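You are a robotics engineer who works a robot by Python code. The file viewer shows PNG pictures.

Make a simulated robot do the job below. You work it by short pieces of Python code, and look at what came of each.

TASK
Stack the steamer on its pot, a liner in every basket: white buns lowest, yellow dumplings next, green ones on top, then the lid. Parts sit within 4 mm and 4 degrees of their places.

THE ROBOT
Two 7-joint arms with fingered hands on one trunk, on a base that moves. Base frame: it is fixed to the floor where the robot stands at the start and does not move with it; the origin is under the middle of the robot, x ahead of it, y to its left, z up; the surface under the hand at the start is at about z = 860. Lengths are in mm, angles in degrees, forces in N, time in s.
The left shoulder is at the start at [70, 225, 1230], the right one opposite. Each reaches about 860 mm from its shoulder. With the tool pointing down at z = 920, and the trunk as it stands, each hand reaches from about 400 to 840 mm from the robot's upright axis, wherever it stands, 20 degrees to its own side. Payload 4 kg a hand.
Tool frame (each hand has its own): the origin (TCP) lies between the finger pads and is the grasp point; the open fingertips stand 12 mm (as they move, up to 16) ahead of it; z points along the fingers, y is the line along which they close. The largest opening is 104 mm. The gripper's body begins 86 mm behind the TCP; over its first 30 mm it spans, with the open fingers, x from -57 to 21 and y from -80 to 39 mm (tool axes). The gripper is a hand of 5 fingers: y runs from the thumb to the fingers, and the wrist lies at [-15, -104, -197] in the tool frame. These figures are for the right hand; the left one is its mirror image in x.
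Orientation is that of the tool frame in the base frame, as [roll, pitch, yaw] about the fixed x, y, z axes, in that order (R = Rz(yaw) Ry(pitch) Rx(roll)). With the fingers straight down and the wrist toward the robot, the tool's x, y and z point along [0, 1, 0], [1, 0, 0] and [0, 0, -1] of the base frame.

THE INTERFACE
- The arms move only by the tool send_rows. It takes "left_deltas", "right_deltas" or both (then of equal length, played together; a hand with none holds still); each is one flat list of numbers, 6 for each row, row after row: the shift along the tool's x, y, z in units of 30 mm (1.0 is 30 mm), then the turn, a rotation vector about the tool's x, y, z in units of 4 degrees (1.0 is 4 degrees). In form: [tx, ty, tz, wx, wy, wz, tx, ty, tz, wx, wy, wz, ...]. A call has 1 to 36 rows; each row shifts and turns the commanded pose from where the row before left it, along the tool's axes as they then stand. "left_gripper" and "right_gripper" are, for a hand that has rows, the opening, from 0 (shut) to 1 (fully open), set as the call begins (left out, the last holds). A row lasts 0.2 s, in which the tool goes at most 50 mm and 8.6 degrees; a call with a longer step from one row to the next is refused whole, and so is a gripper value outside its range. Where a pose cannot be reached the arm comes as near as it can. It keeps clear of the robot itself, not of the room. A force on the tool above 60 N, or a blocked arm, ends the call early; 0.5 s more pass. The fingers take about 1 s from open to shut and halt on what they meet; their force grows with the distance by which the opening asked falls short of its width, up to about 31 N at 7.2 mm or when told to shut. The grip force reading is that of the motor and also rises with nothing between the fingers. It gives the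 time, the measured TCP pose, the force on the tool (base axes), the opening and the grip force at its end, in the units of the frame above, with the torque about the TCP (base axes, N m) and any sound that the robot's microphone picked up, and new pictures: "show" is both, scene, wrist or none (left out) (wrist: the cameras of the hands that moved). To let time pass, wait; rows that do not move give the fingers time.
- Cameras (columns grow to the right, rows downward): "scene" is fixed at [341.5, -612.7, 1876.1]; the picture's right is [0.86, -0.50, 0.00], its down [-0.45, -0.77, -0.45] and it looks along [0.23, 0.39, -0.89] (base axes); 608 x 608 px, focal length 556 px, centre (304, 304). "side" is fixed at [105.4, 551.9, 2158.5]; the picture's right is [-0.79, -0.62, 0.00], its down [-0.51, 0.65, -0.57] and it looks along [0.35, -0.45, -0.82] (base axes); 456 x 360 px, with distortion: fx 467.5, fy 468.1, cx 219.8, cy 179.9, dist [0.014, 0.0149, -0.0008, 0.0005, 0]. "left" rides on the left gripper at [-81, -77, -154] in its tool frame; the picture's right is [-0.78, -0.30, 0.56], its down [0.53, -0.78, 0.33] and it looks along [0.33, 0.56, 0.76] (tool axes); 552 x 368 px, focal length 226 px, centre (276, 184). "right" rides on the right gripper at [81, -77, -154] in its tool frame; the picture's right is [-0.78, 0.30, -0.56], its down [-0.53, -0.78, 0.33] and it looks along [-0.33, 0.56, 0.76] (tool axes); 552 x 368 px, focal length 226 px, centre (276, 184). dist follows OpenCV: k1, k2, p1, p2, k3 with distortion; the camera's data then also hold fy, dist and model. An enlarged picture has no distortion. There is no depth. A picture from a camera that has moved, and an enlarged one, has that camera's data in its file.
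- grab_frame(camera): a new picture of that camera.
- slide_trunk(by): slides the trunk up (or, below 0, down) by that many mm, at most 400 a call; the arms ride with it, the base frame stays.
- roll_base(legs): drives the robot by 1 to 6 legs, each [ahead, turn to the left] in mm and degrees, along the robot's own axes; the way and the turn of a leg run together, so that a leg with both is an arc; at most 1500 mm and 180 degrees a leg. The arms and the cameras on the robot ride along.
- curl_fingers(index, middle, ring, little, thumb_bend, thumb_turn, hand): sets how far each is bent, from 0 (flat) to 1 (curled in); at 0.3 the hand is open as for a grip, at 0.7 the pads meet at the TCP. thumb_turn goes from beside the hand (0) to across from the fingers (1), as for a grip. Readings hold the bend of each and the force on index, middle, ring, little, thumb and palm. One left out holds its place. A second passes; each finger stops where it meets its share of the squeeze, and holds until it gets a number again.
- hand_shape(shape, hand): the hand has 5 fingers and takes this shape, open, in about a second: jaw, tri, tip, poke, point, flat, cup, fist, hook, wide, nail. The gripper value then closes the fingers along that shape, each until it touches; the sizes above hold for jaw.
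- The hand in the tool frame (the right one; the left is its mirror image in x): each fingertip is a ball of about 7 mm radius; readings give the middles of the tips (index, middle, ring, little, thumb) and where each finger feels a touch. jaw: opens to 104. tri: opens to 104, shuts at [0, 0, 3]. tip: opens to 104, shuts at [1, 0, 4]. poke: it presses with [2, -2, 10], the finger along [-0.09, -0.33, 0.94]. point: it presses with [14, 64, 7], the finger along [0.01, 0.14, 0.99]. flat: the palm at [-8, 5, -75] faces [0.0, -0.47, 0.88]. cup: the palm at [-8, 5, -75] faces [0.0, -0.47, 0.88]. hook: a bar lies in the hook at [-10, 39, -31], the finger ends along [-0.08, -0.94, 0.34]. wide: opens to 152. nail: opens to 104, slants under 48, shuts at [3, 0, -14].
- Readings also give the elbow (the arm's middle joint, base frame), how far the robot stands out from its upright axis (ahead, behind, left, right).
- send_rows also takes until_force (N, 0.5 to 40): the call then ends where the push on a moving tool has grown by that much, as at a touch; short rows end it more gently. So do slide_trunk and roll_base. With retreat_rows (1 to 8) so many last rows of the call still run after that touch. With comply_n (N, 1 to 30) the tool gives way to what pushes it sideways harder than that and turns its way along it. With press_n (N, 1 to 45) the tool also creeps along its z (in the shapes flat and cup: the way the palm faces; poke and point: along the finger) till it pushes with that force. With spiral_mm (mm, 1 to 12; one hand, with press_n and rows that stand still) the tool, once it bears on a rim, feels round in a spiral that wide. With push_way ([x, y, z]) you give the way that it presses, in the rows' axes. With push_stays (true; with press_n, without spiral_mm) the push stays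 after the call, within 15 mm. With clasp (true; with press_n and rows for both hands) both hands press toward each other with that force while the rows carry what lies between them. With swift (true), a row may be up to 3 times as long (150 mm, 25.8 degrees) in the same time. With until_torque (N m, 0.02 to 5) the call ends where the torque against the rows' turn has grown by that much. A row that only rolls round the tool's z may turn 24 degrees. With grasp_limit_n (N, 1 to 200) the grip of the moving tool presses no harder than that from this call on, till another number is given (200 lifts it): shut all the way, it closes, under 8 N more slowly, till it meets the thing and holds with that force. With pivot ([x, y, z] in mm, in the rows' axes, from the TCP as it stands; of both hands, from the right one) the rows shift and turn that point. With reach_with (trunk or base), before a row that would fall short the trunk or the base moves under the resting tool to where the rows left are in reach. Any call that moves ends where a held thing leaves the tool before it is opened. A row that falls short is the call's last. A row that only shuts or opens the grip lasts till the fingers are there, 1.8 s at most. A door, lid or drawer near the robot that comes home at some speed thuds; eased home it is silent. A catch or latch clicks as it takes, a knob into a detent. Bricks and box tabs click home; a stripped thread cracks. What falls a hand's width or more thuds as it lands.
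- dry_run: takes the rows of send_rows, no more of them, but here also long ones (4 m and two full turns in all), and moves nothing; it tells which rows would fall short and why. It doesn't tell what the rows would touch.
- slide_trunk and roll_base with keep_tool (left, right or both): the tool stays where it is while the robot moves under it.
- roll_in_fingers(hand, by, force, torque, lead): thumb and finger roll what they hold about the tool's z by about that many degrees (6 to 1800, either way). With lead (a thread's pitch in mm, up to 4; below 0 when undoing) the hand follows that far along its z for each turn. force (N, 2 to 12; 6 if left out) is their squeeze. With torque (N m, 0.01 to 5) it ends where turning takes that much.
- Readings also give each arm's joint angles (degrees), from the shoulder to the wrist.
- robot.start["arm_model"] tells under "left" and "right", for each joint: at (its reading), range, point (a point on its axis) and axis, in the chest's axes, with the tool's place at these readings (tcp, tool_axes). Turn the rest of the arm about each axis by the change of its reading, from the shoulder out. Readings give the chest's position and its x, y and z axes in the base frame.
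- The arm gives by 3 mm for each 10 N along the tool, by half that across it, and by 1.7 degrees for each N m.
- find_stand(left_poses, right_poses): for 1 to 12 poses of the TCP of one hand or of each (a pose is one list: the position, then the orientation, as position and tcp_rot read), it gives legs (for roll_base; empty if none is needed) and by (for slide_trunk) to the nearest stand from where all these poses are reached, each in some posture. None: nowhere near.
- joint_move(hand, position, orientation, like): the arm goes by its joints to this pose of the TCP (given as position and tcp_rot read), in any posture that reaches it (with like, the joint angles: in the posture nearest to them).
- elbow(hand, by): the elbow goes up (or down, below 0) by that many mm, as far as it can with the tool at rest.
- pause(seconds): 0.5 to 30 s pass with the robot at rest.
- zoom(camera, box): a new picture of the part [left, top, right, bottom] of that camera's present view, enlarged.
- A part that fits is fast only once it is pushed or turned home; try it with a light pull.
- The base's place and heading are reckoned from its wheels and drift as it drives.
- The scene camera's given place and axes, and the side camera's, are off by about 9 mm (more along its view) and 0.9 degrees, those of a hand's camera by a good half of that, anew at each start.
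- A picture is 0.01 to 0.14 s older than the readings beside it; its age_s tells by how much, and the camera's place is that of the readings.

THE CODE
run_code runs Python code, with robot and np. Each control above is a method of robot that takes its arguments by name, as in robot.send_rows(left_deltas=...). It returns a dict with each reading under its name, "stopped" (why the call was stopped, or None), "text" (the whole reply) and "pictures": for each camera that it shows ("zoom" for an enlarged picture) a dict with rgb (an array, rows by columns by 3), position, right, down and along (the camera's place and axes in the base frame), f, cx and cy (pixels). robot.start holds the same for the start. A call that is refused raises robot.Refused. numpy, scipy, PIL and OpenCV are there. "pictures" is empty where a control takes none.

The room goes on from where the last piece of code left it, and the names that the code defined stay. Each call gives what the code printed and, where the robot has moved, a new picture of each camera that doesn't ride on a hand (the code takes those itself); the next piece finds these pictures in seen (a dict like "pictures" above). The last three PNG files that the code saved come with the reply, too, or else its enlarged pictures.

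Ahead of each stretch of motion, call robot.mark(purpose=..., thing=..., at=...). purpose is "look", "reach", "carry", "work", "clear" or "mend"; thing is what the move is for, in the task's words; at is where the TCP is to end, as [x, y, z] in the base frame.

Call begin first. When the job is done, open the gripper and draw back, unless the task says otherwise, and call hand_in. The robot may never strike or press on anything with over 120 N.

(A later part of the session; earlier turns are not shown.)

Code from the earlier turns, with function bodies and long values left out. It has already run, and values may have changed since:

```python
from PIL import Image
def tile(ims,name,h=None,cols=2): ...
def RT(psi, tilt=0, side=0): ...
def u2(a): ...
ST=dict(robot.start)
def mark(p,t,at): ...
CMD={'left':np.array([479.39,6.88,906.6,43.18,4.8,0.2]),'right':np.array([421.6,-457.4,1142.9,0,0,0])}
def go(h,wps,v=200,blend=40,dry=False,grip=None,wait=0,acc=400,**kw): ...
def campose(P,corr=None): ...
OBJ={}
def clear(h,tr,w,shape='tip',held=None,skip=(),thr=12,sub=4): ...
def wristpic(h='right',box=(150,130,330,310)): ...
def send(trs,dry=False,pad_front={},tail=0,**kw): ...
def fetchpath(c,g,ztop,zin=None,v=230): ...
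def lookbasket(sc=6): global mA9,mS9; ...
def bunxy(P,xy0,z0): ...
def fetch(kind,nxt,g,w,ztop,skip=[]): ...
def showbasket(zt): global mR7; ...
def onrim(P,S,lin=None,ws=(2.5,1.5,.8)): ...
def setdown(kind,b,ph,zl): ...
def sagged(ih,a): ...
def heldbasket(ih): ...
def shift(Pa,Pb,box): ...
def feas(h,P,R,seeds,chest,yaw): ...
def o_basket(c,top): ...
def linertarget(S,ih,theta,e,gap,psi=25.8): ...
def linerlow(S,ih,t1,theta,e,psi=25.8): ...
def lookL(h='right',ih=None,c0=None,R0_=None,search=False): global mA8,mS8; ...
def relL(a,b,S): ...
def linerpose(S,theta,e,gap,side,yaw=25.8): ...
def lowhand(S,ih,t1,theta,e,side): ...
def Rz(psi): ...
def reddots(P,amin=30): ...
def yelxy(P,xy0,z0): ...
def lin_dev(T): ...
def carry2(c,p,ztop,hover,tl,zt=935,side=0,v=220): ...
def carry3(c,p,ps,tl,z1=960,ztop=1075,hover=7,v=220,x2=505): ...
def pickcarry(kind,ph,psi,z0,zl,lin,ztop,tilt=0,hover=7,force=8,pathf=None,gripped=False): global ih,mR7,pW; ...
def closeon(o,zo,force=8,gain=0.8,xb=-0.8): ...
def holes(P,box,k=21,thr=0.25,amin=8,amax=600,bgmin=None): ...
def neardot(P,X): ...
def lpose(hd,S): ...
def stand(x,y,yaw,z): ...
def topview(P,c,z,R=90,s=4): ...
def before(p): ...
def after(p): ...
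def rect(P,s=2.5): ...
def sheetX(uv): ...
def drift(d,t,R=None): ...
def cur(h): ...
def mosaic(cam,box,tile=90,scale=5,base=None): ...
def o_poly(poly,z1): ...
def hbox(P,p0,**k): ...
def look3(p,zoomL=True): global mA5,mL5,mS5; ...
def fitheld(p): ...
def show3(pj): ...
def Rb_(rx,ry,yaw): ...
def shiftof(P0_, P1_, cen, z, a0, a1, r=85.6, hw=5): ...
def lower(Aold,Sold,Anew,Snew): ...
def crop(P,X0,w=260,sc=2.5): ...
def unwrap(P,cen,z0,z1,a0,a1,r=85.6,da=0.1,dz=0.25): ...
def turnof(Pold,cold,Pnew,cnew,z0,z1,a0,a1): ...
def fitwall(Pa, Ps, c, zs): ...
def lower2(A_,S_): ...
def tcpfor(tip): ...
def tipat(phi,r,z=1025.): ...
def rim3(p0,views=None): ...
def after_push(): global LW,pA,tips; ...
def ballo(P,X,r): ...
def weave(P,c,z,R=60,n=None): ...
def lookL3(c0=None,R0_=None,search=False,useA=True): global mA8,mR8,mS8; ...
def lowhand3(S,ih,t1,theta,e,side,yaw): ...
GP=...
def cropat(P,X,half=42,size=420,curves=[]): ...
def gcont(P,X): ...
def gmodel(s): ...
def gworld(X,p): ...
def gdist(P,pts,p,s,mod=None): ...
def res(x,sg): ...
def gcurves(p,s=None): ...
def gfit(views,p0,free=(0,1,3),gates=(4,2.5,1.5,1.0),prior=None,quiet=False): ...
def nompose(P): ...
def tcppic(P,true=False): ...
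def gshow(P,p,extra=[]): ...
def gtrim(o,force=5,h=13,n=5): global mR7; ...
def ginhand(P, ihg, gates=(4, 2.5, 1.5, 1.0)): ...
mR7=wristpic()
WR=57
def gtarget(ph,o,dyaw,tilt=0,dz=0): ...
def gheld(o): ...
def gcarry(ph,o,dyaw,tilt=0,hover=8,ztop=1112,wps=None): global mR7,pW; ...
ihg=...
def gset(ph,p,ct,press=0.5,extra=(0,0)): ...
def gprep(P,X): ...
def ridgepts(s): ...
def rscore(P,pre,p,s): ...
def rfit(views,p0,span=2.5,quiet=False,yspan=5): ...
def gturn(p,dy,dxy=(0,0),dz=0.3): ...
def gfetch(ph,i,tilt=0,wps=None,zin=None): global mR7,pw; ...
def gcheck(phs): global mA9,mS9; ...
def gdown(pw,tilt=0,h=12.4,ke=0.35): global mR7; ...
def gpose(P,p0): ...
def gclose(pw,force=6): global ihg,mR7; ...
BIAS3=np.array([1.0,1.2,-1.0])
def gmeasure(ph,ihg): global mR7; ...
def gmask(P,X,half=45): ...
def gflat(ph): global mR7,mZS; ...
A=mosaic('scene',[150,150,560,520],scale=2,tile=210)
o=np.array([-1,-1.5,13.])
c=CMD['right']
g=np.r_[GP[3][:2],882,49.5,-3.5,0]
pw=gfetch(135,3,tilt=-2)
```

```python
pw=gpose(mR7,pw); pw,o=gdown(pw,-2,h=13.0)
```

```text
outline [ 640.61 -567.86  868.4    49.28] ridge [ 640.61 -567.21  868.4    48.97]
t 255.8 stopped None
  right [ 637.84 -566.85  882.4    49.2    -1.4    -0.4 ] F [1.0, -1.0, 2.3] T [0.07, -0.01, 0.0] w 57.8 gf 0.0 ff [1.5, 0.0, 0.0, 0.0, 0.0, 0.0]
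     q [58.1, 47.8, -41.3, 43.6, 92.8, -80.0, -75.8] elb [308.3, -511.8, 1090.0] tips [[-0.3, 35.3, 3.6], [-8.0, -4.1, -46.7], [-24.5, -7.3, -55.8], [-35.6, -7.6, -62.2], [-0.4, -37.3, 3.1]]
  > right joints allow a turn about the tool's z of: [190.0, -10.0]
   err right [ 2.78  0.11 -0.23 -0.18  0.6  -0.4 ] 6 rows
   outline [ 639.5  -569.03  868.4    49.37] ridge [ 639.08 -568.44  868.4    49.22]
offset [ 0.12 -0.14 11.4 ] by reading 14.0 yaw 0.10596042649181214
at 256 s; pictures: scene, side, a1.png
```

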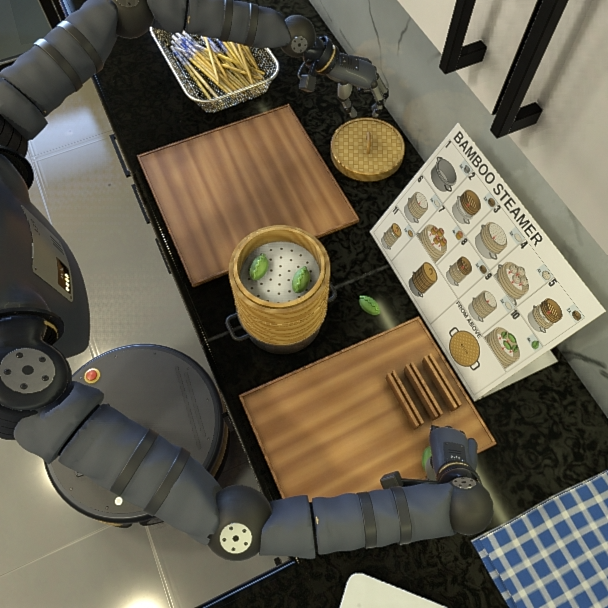

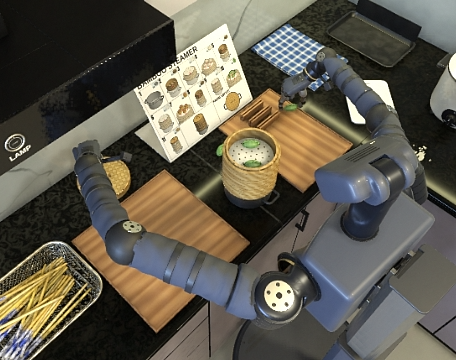

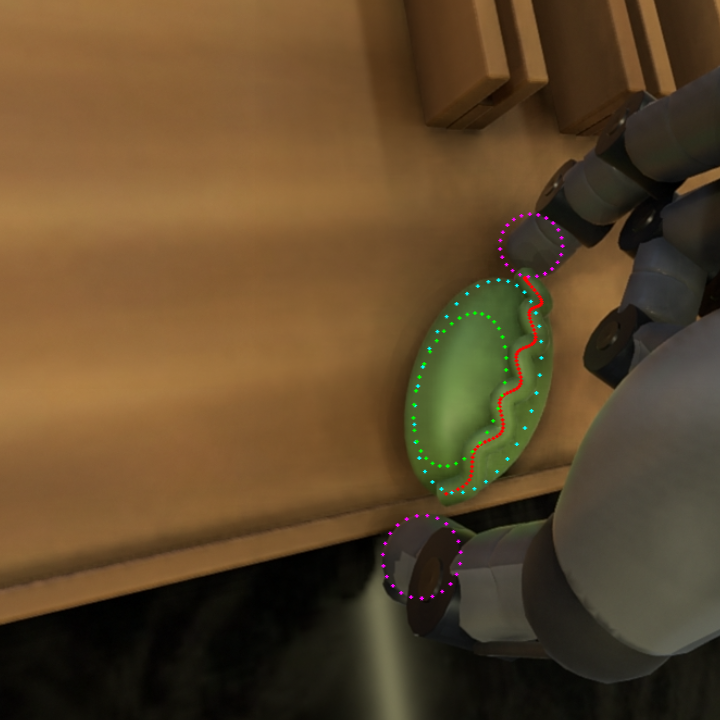

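```python
c=tcppic(mR7); print(c, CMD['right'])
for s in range(20,42,2):
    X=np.r_[pw[:2]-s*u2(pw[3]),872.0]; print(s,'%.1f'%OBJ['trayrim'](X[None])[0],end='; ')
print()
t=CMD['right']+[-0.3,0.3,2.4,0,-1.8,0]
mark('reach','green dumpling',t); r=go('right',[t],v=15,acc=100)
mR7=wristpic(); pw=gpose(mR7,pw); c=tcppic(mR7); o=RT(*c[3:]).T@(pw[:3]-c[:3]); print('offset',o,'by reading %.1f'%(cur('right')[2]-pw[2]),'yaw',pw[3]-c[3],c)
Image.fromarray(gshow(mR7,pw)).save('a1.png')
```

```text
[ 639.62 -568.43  879.8    49.19   -1.48   -0.38] [ 635.06 -566.97  882.63   49.39   -2.      0.  ]
20 0.0; 22 0.0; 24 0.0; 26 0.0; 28 1.7; 30 3.3; 32 4.9; 34 6.6; 36 8.2; 38 9.8; 40 11.5; 
t 256.9 stopped None
  right [ 636.93 -567.75  882.3    49.11   -3.5    -0.1 ] F [0.6, 0.8, 0.6] T [0.03, -0.01, -0.04] w 57.8 gf 0.0 ff [0.0, 0.0, 0.0, 0.1, 0.0, 0.0]
     q [58.7, 47.9, -42.2, 44.6, 91.4, -80.5, -74.1] elb [308.1, -510.5, 1092.8] tips [[-0.3, 35.3, 3.6], [-8.0, -4.1, -46.7], [-24.5, -7.3, -55.8], [-35.6, -7.6, -62.2], [-0.4, -37.3, 3.1]]
  > right joints allow a turn about the tool's z of: [190.0, -20.0]
   err right [ 2.18 -1.09 -2.73 -0.28  0.3  -0.1 ] 4 rows
   outline [ 638.81 -568.96  868.4    49.7 ] ridge [ 638.58 -568.32  868.4    49.4 ]
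offset [-1.16  1.17 14.25] by reading 13.9 yaw 0.2962711587757312 [ 637.58 -568.09  882.69   49.25   -3.46   -0.18]
at 257 s; pictures: scene, side, a1.png
```

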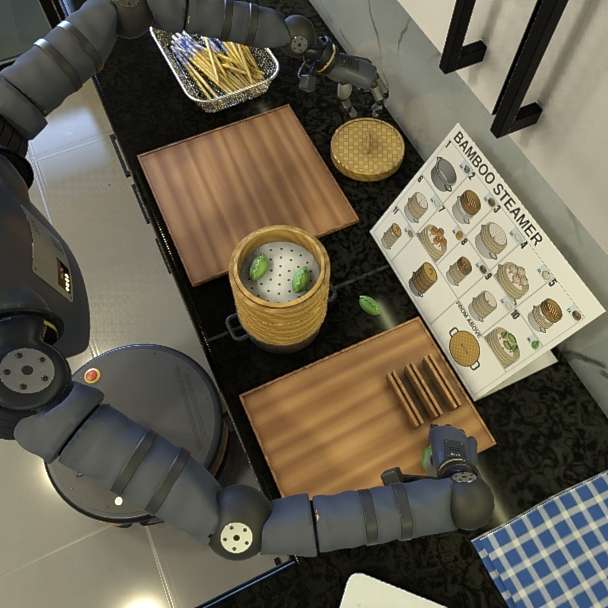

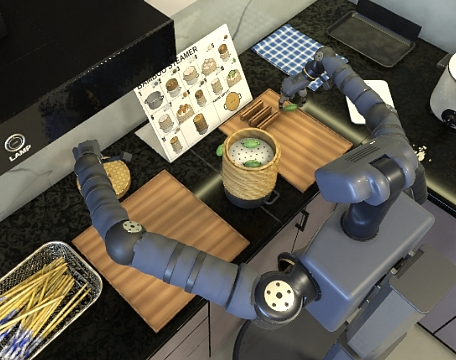

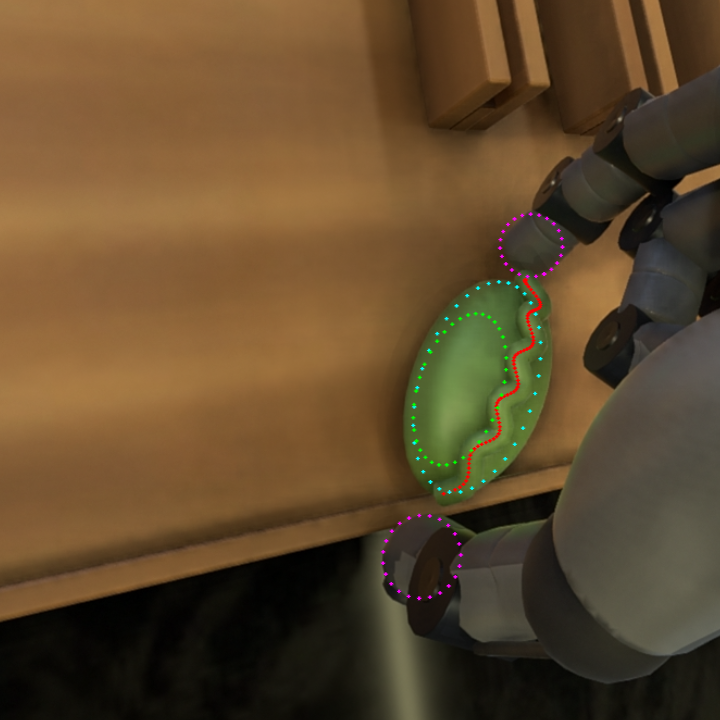

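```python
pg,o=gclose(pw)
```

```text
t 258.8 stopped None
  right [ 636.84 -567.35  884.1    49.01   -3.2    -0.1 ] F [1.0, 0.3, 1.1] T [0.03, -0.03, -0.02] w 39.5 gf 4.7 ff [4.1, 0.0, 0.0, 0.0, 4.0, 0.0]
     q [58.8, 47.9, -42.1, 44.6, 91.4, -80.5, -74.1] elb [307.4, -512.1, 1093.0] tips [[-0.5, 24.6, 4.1], [-9.1, -2.5, -55.2], [-25.0, -5.4, -63.0], [-37.6, -7.0, -67.6], [0.4, -29.1, 2.7]]
  > right joints allow a turn about the tool's z of: [190.0, -20.0]
[[-0.3, 20.8, 5.8], None, None, None, [1.4, -22.8, 5.3]]
   outline [ 635.47 -570.15  868.4    42.71] ridge [ 635.25 -569.35  868.4    42.28]
offset [ 0.87 -2.09 14.93] yaw -6.731147011233375
at 259 s; pictures: scene, side, a2.png
```

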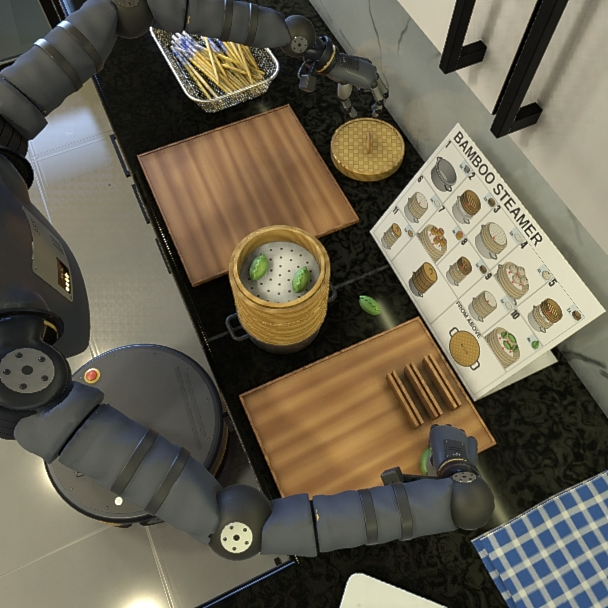

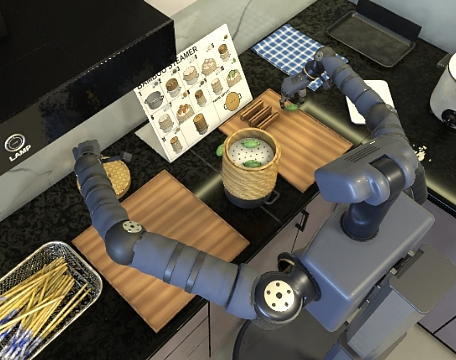

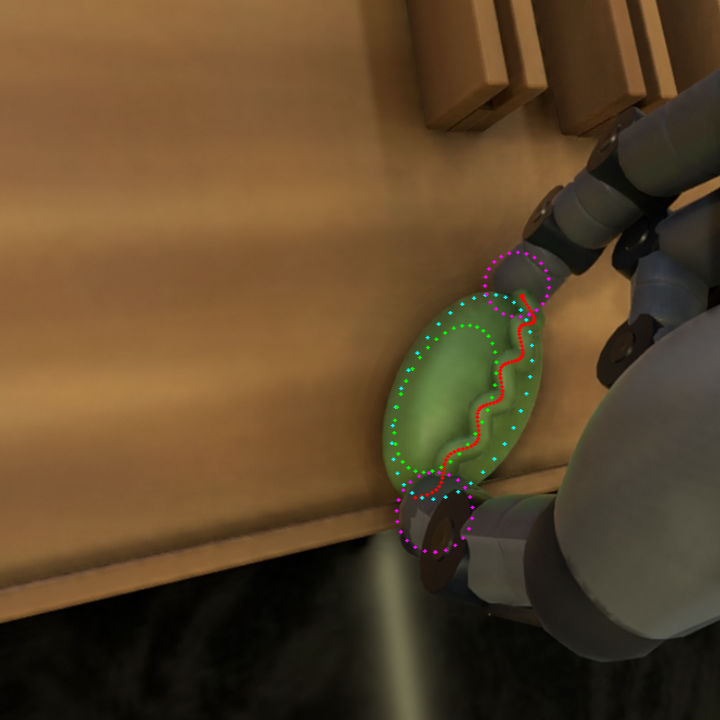

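```python
OBJ.pop('G3',None)
for ph in (225,45):
    for w in (57,51):
        p=gtarget(ph,o,-6.7,-3.5); print(ph,w,p,end=' '); clear('right',np.array([p,p+[0,0,50,0,0,0]]),w,thr=10)
p=gtarget(45,o,-6.7,-3.5); c=CMD['right']
send({'right':np.vstack([c,np.r_[c[:2]+(p-c)[:2]*.1,1120,c[3:]+(p-c)[3:]*.4],p+[0,0,60,0,0,0],p])},dry=True);
```

```text
225 57 [ 521.07 -208.8  1054.68  138.3    -3.5     0.  ] clear right : S3~index -5.5@0.0/1; g315~thumb 1.4@0.0/1
225 51 [ 521.07 -208.8  1054.68  138.3    -3.5     0.  ] clear right : S3~index -5.3@0.0/1; g135~index 9.8@0.0/1; g315~thumb 2.8@0.0/1
45 57 [ 580.11 -157.84 1054.68  138.3    -3.5     0.  ] clear right : S3~thumb 4.6@0.0/1; g135~index -1.2@0.0/1
45 51 [ 580.11 -157.84 1054.68  138.3    -3.5     0.  ] clear right : S3~index 5.8@0.0/1; g135~index -0.9@0.0/1
3 rows: every row is in reach
at 259 s; pictures: scene, side
```

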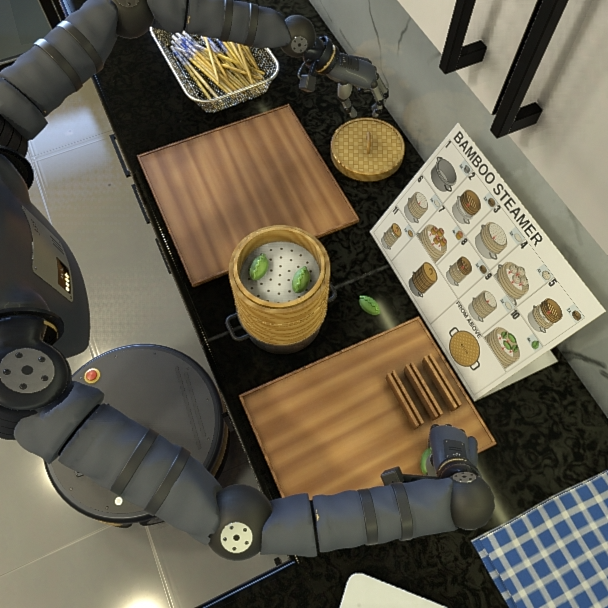

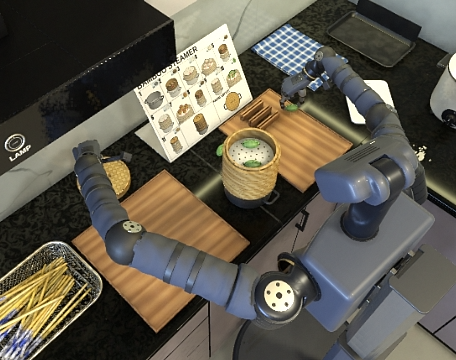

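```python
WR=51
if gcarry(45,o+[-0.3,-0.5,0],-6.0,-3.5):
    p_,ct=gmeasure(45,ihg)
```

```text
clear right : S3~held 9.0@18.0/18; g135~index 2.4@18.0/18
clear right : S3~index 6.8@0.0/1; g135~index -1.9@0.0/1
19 rows: every row is in reach
t 262.9 stopped None
  right [ 581.34 -160.27 1062.3   137.29   -3.9    -0.4 ] F [0.4, 0.5, 0.0] T [0.02, 0.0, -0.02] w 39.1 gf 5.1 ff [3.1, 0.0, 0.0, 0.0, 3.1, 0.0]
     q [88.8, 23.7, -75.5, 80.1, 120.4, -102.1, -84.1] elb [433.2, -411.5, 1194.3] tips [[-0.5, 24.6, 4.1], [-9.1, -2.5, -55.2], [-25.1, -5.5, -63.1], [-37.6, -7.0, -67.6], [-0.1, -26.9, 3.2]]
  > right joints allow a turn about the tool's z of: [270.0, -90.0]
   err right [ 2.77 -1.37 -1.35 -0.31 -0.4  -0.4 ] 19 rows
[[0.1, 19.6, 5.9], None, None, None, [1.3, -21.7, 5.6]]
holes 19 rms 0.21 true-read [-2.52  1.46  0.39]
true tcp [ 579.05 -159.04 1061.75  137.47   -3.98   -0.35] minus cmd [ 0.48 -0.14 -1.89 -0.13 -0.48 -0.35]
gfit ['right'] [ 581.01 -161.72 1047.    131.92    0.      0.  ] ['209/265'] rms 0.32
rfit ['right'] [ 579.54 -161.14 1047.    131.54] d [-1.29  0.59  0.8 ] score 0.549
as gripped [ 580.83 -161.73 1047.    130.74]  ridge-outline across 0.7
centre - place [-0.85 -1.25] height 7.1 yaw err -0.1
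at 263 s; pictures: scene, side, a1.png
```

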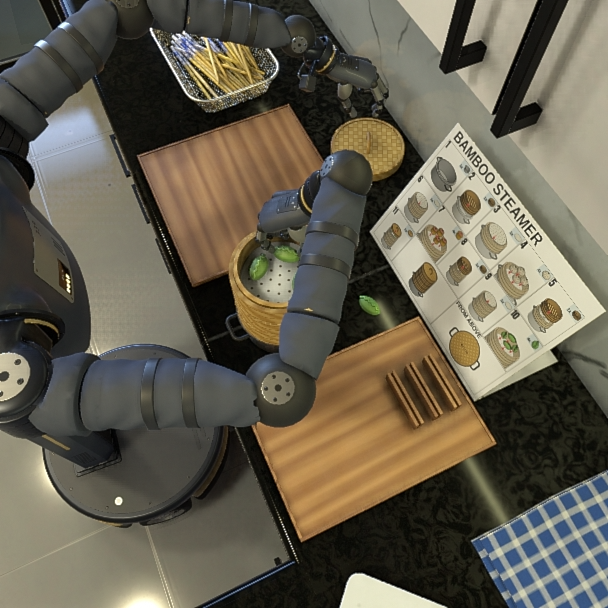

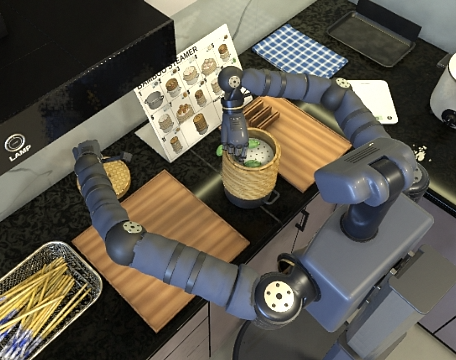

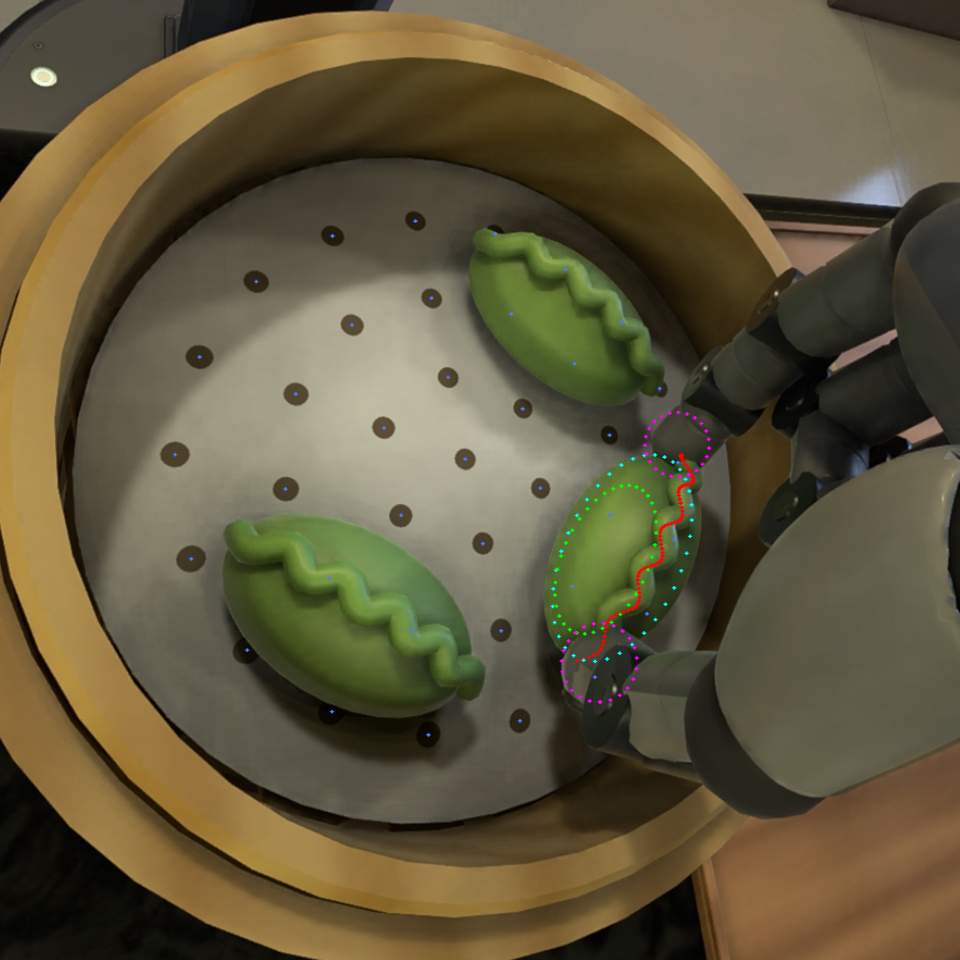

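```python
gset(45,p_,ct,extra=(-0.2,-0.2))
pf_=gflat(45)
```

```text
t 264.5 stopped stopped in row 5 (right hand): the force on the tool changed by as much as was asked; the commanded pose now lies on the row's line, as far along as the tool got
  right [ 579.34 -157.97 1057.    137.29   -3.9    -0.4 ] F [0.3, 0.6, 2.5] T [0.0, -0.01, -0.02] w 39.1 gf 4.8 ff [4.1, 0.0, 0.0, 0.0, 3.7, 0.1]
     q [88.2, 23.8, -75.6, 80.5, 120.0, -101.7, -84.1] elb [429.7, -411.1, 1193.1] tips [[0.5, 25.8, 3.6], [-9.1, -2.5, -55.2], [-25.1, -5.5, -63.1], [-37.6, -7.0, -67.6], [0.7, -28.1, 2.5]]
  > right joints allow a turn about the tool's z of: [270.0, -90.0]
  > stopped in row 5 (right hand): the force on the tool changed by as much as was asked; the commanded pose now lies on the row's line, as far along as the tool got
   err right [ 0.33  0.08  1.3  -0.44 -0.4  -0.4 ] 5 rows
[[0.3, 19.8, 6.2], None, None, None, [1.4, -22.3, 5.4]]
holes 18 rms 0.22 true-read [-3.59  0.55  0.41]
gfit ['right'] [ 579.98 -158.63 1039.9   130.29    0.      0.  ] ['216/266'] rms 0.29
rfit ['right'] [ 579.15 -158.35 1039.9   131.67] d [-2.62  2.13  0.07] score 0.602
rfit ['side'] [ 578.96 -156.29 1039.9   173.49] d [-2.81  4.19 41.89] score 0.012
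rfit ['scene'] [ 579.56 -158.65 1039.9   131.83] d [-2.21  1.83  0.23] score 0.679
tcp height 16.9 on the liner: off [-2.21  1.99] yaw err vs pot 0.2
at 265 s; pictures: scene, side, a1.png
```

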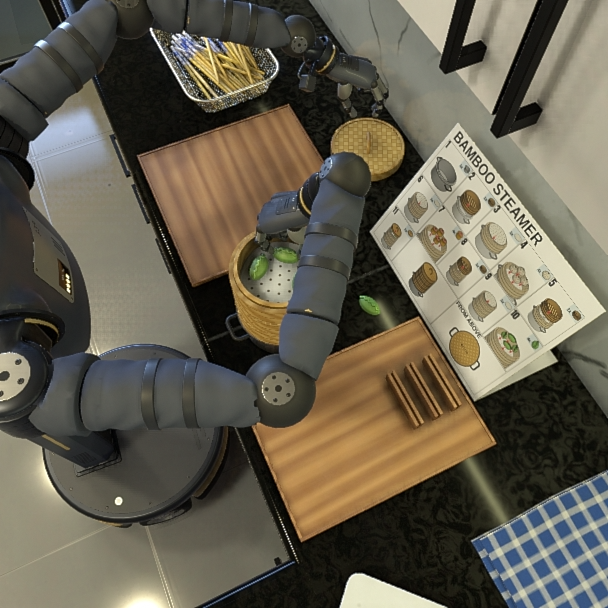

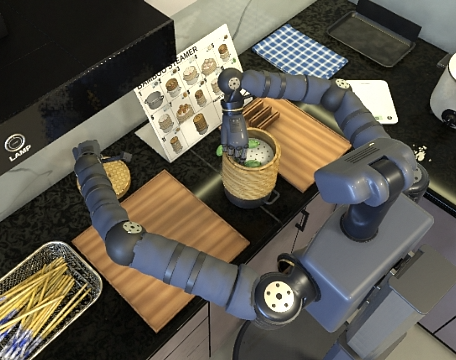

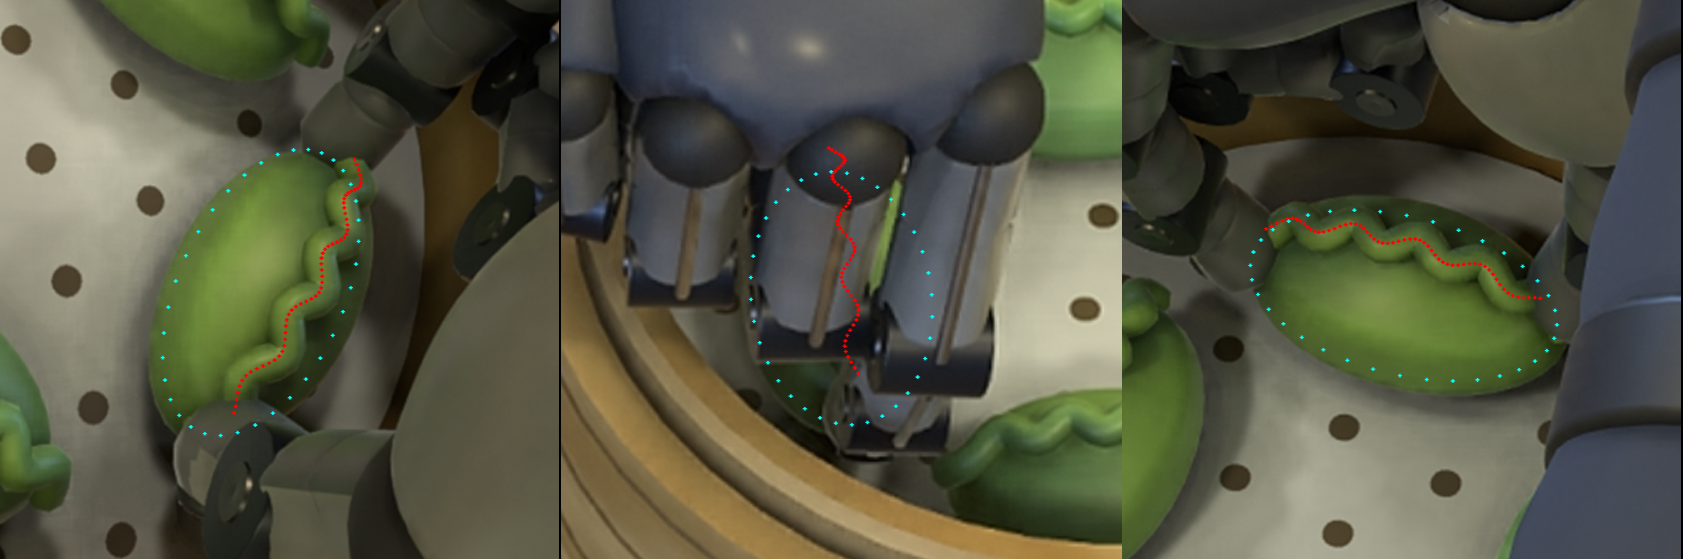

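```python
gturn(pf_,0,dxy=(1.6,-1.8),dz=0.7)
pf_=gflat(45)
```

```text
t 265.2 stopped None
  right [ 581.14 -161.27 1057.3   137.39   -3.9    -0.4 ] F [1.0, 0.4, 0.1] T [0.03, 0.01, 0.04] w 39.1 gf 5.4 ff [3.9, 0.0, 0.0, 0.0, 3.2, 0.0]
     q [88.2, 23.8, -75.5, 80.1, 119.9, -101.9, -84.4] elb [429.7, -411.1, 1193.1] tips [[0.1, 24.4, 3.9], [-9.1, -2.5, -55.2], [-25.1, -5.5, -63.1], [-37.6, -7.0, -67.6], [0.7, -28.1, 2.5]]
  > right joints allow a turn about the tool's z of: [270.0, -90.0]
   err right [ 0.59 -1.29 -0.36 -0.32 -0.4  -0.4 ] 2 rows
holes 18 rms 0.22 true-read [-2.66  1.89  0.41]
gfit ['right'] [ 581.04 -159.84 1039.9   130.01    0.      0.  ] ['215/284'] rms 0.30
rfit ['right'] [ 580.12 -159.58 1039.9   131.36] d [-1.65  0.9  -0.24] score 0.598
rfit ['side'] [ 581.69 -160.57 1039.9   173.36] d [-0.09 -0.09 41.76] score 0.020
rfit ['scene'] [ 580.84 -160.51 1039.9   131.7 ] d [-0.94 -0.03  0.1 ] score 0.675
tcp height 17.1 on the liner: off [-1.19  0.77] yaw err vs pot -0.1
at 265 s; pictures: scene, side, a1.png
```

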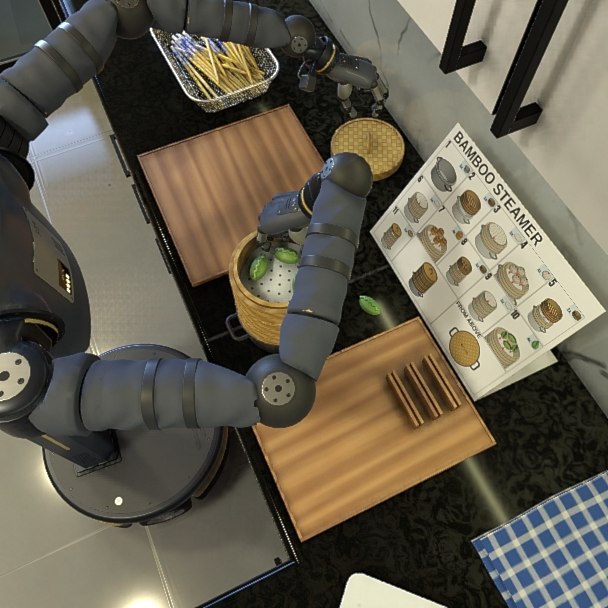

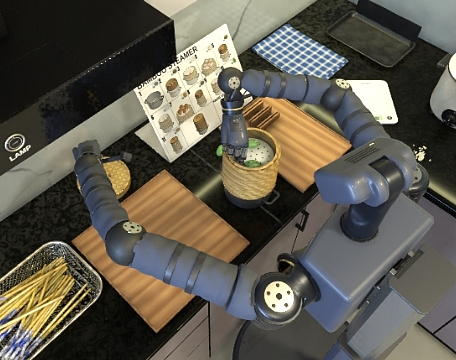

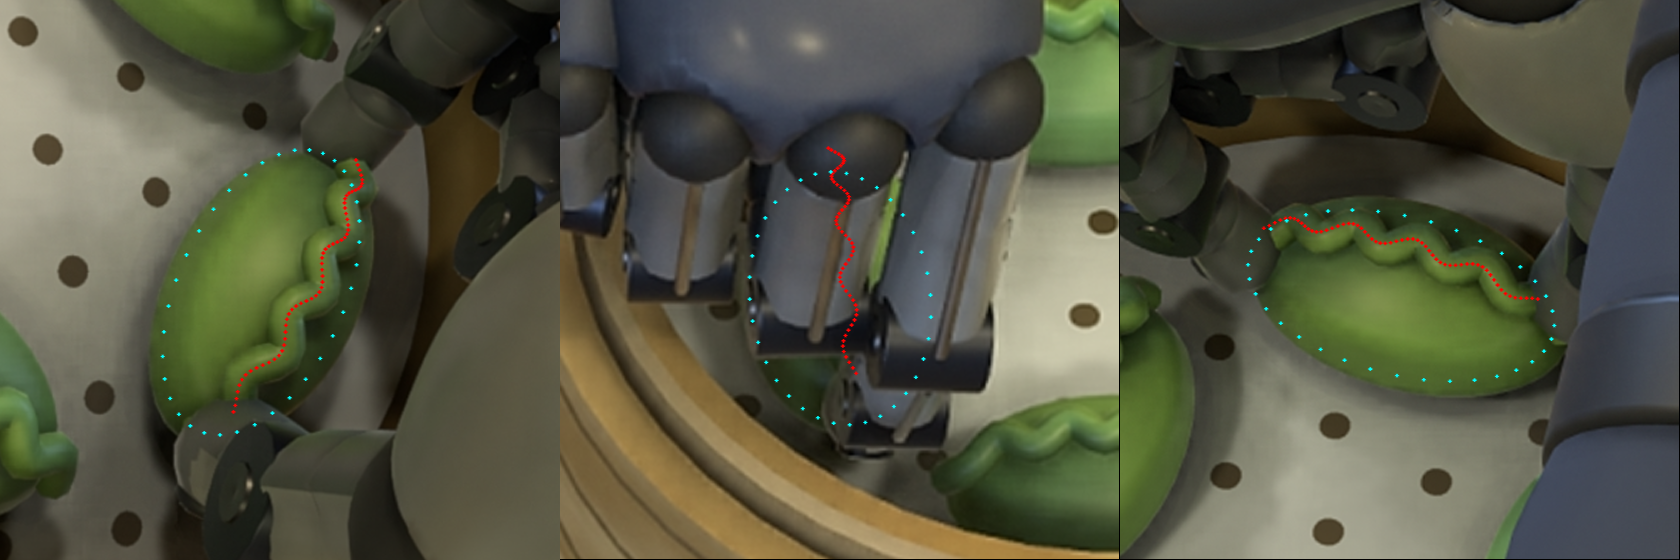

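```python
pw=gfetch(45,0,tilt=0,wps=[np.r_[705,-245,1108,110,-0.7,0]],zin=960)
GR=gcheck([135,315,45])
Image.fromarray(gshow(mR7,pw)).save('a1.png')
```

```text
clear right : G0~thumb 4.0@11.0/11
14 rows: every row is in reach
t 266.7 stopped None
  right [ 580.94 -159.17 1056.6   137.39   -3.9    -0.3 ] F [-0.6, 0.0, 0.1] T [-0.04, 0.02, 0.01] w 50.6 gf 0.1 ff [0.1, 0.0, 0.1, 0.1, 0.1, 0.0]
     q [88.2, 23.8, -75.6, 80.0, 119.8, -101.9, -84.5] elb [429.7, -411.1, 1193.1] tips [[0.2, 32.3, 4.2], [-8.3, -4.6, -47.2], [-24.9, -7.3, -55.7], [-36.7, -8.2, -61.8], [-0.8, -33.2, 2.8]]
  > right joints allow a turn about the tool's z of: [270.0, -90.0]
t 269.7 stopped None
  right [ 717.7  -257.27  896.1   104.01   -0.1    -0.2 ] F [-0.9, 1.3, 0.1] T [0.01, 0.03, 0.0] w 50.6 gf 0.1 ff [0.1, 0.0, 0.0, 0.0, 0.0, 0.0]
     q [77.6, 14.4, -78.0, 30.5, 112.8, -90.3, -100.8] elb [448.6, -362.5, 1128.7] tips [[0.2, 32.3, 4.2], [-9.0, -2.8, -47.6], [-24.5, -7.4, -54.9], [-36.7, -8.2, -61.8], [-0.8, -33.2, 2.8]]
  > right joints allow a turn about the tool's z of: [230.0, -10.0]
   err right [ 0.8  -3.87  3.1  -0.39 -0.1  -0.2 ] 13 rows
gfit ['right'] [ 718.8  -257.11  861.    107.98    0.      0.  ] ['200/283'] rms 0.52
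rfit ['right'] [ 719.06 -255.77  861.    105.78] d [ 0.27  1.33 -2.2 ] score 0.287
offset [-0.21  1.34 34.37] tcp-cmd [ 1.75 -5.03  2.37 -0.31 -0.16 -0.42]
135 from the pot-based place [ 1.89 -0.68] yaw err -1.1 (scene -1.2 side -0.9) [0.32 0.24]
315 from the pot-based place [ 0.87 -0.3 ] yaw err 1.2 (scene 1.6 side 0.1) [0.44 0.33]
45 from the pot-based place [ 1.2  -0.51] yaw err -1.6 (scene -1.0 side -2.4) [-0.56  0.64]
at 270 s; pictures: scene, side, a2.png, a1.png
```

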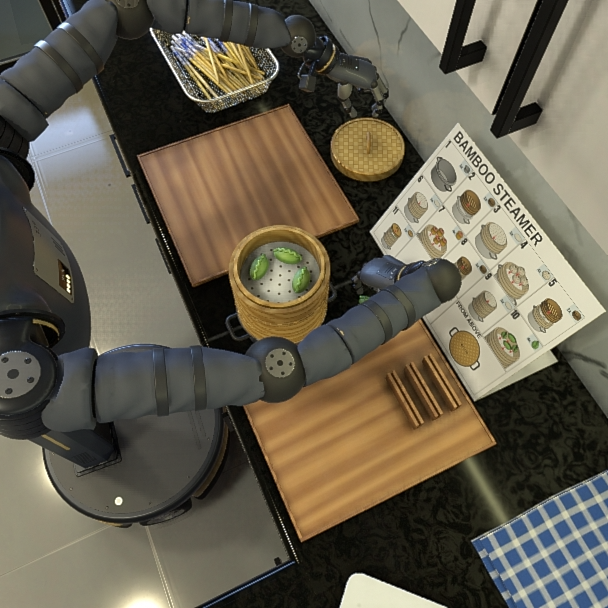

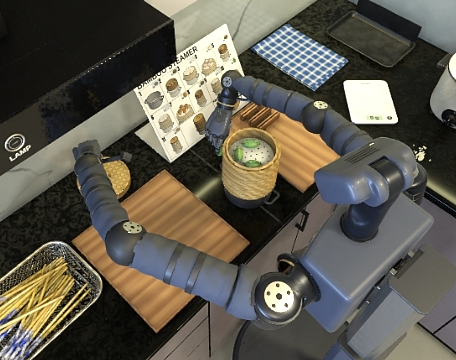

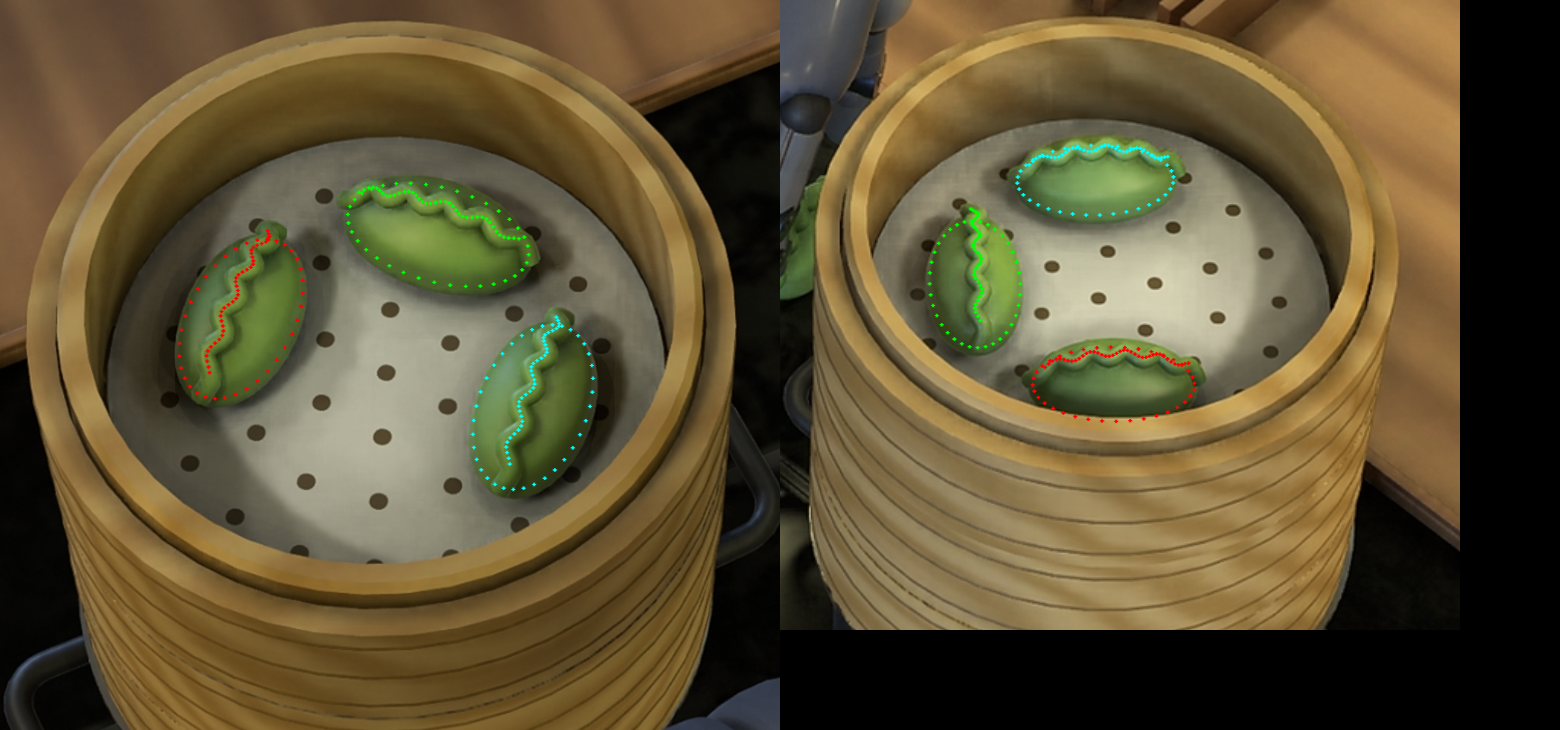

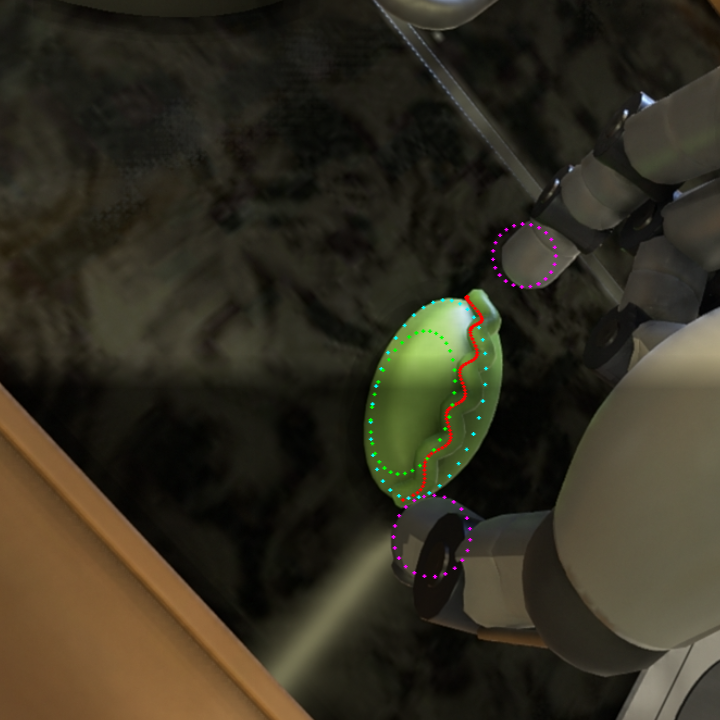

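```python
mR7=mosaic('right',[215,180,315,280],scale=6,tile=100)
print(tcppic(mR7),cur('right'),CMD['right'])
a=gfit([mR7],GP[0]); a2=gfit([mR7],a[:4],free=(0,1,2,3)); b=rfit([mR7],a[:4]); b2=rfit([mR7],a2[:4])
c=tcppic(mR7)
for p in (a,a2,b,b2): print('offset',RT(*c[3:]).T@(p[:3]-c[:3]))
tile([gshow(mR7,a),gshow(mR7,a2)],'a1.png')
```

```text
[ 718.65 -258.43  895.37  104.09   -0.16   -0.42] [ 717.7  -257.27  896.1   104.01   -0.1    -0.2 ] [ 716.9 -253.4  893.   104.4    0.     0. ]
gfit ['right'] [ 718.83 -257.1   861.    107.79    0.      0.  ] ['304/436'] rms 0.52
gfit ['right'] [ 715.93 -261.42  872.44  103.7     0.      0.  ] ['380/436'] rms 0.32
rfit ['right'] [ 719.   -255.86  861.    105.77] d [ 0.17  1.24 -2.02] score 0.266
rfit ['right'] [ 714.85 -262.28  872.44  107.5 ] d [-1.08 -0.86  3.8 ] score 0.230
offset [-0.24  1.34 34.37]
offset [ 3.54 -2.18 22.91]
offset [-0.7   2.5  34.37]
offset [ 4.79 -2.75 22.9 ]
at 270 s; pictures: a1.png
```

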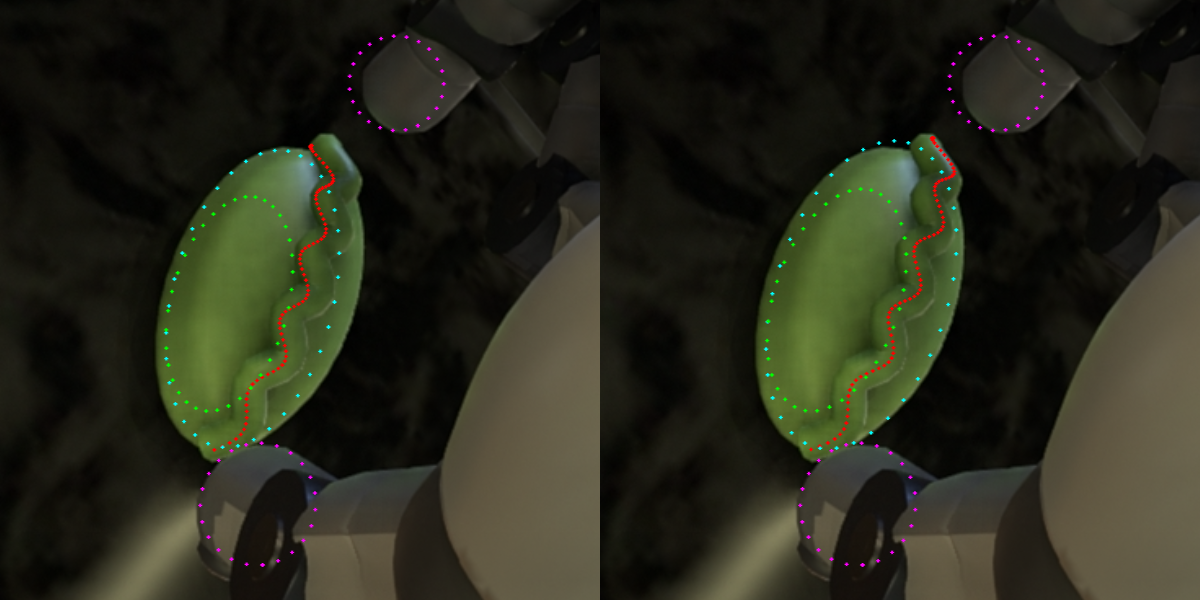

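```python
def gpose0(P,p0):
    a2=gfit([P],p0[:4],free=(0,1,2,3),quiet=True); t,_=campose(P); X=a2[:3]+[0,0,10]; s=(p0[2]+10-t[2])/(X[2]-t[2]); Y=t+s*(X-t)
    p=np.r_[Y[:2],p0[2],a2[3]]; print('   scaled outline',p,'dz %.1f'%(a2[2]-p0[2])); return p
pw=gpose0(mR7,GP[0]); c=tcppic(mR7); print('offset',RT(*c[3:]).T@(pw[:3]-c[:3]))
Image.fromarray(gshow(mR7,pw)).save('a1.png')
```

```text
scaled outline [ 719.69 -255.26  861.    103.7 ] dz 11.4
offset [-1.52  2.92 34.38]
at 270 s; pictures: a1.png
```

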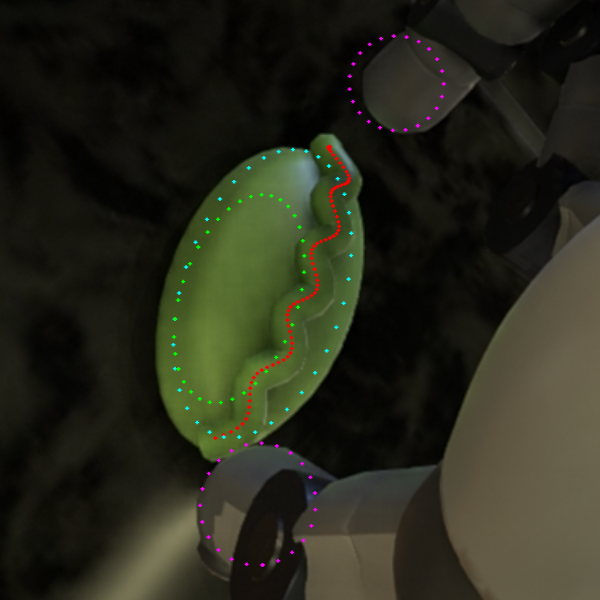

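```python
pw[3]=104.0
c=tcppic(mR7); cz=0.5*(c[2]+cur('right')[2]); cxy=0.6*c[:2]+0.4*cur('right')[:2]; R=RT(pw[3],0,0); e=np.r_[cxy,cz]-CMD['right'][:3]-np.array([1.5,0,-0.4])
want=pw[:3]+[0,0,12.9]-R@np.array([-0.7,0.0,0]); t=CMD['right'].copy(); t[:3]+=want-np.r_[cxy,cz]+0.35*e; t[3]+=pw[3]-c[3]; print(t)
mark('reach','green dumpling',t)
r=go('right',[t],v=24,acc=150,tail=1,until_force=2.5,grip=57)
mR7=mosaic('right',[215,175,315,275],scale=6,tile=100); pw=gpose0(mR7,pw); rfit([mR7],pw,span=1.25,yspan=2.5); c=tcppic(mR7); o=RT(*c[3:]).T@(pw[:3]-c[:3]); print('offset',o,'by reading %.1f'%(cur('right')[2]-pw[2]),'yaw',pw[3]-c[3])
Image.fromarray(gshow(mR7,pw)).save('a1.png')
```

```text
[ 717.59 -252.46  872.26  104.31    0.      0.  ]
t 271.4 stopped None
  right [ 720.   -254.38  872.5   104.01   -0.2    -0.2 ] F [0.7, 0.0, -0.1] T [0.0, 0.0, 0.03] w 55.1 gf 0.1 ff [0.0, 0.1, 0.0, 0.0, 0.0, 0.1]
     q [76.1, 11.8, -77.8, 25.5, 111.8, -89.7, -104.0] elb [453.7, -346.1, 1121.0] tips [[-0.7, 34.7, 4.0], [-9.0, -2.8, -47.6], [-24.5, -7.4, -54.9], [-36.7, -8.2, -61.8], [-0.3, -35.7, 2.9]]
  > right joints allow a turn about the tool's z of: [230.0, 0.0]
   err right [ 2.41 -1.92  0.24 -0.29 -0.2  -0.2 ] 7 rows
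   scaled outline [ 719.66 -254.45  861.    103.48] dz 9.6
rfit ['right'] [ 719.09 -255.73  861.    106.19] d [-0.57 -1.28  2.7 ] score 0.408
offset [ 0.95  1.17 11.7 ] by reading 11.5 yaw -0.5875329021014437
at 271 s; pictures: scene, side, a1.png
```

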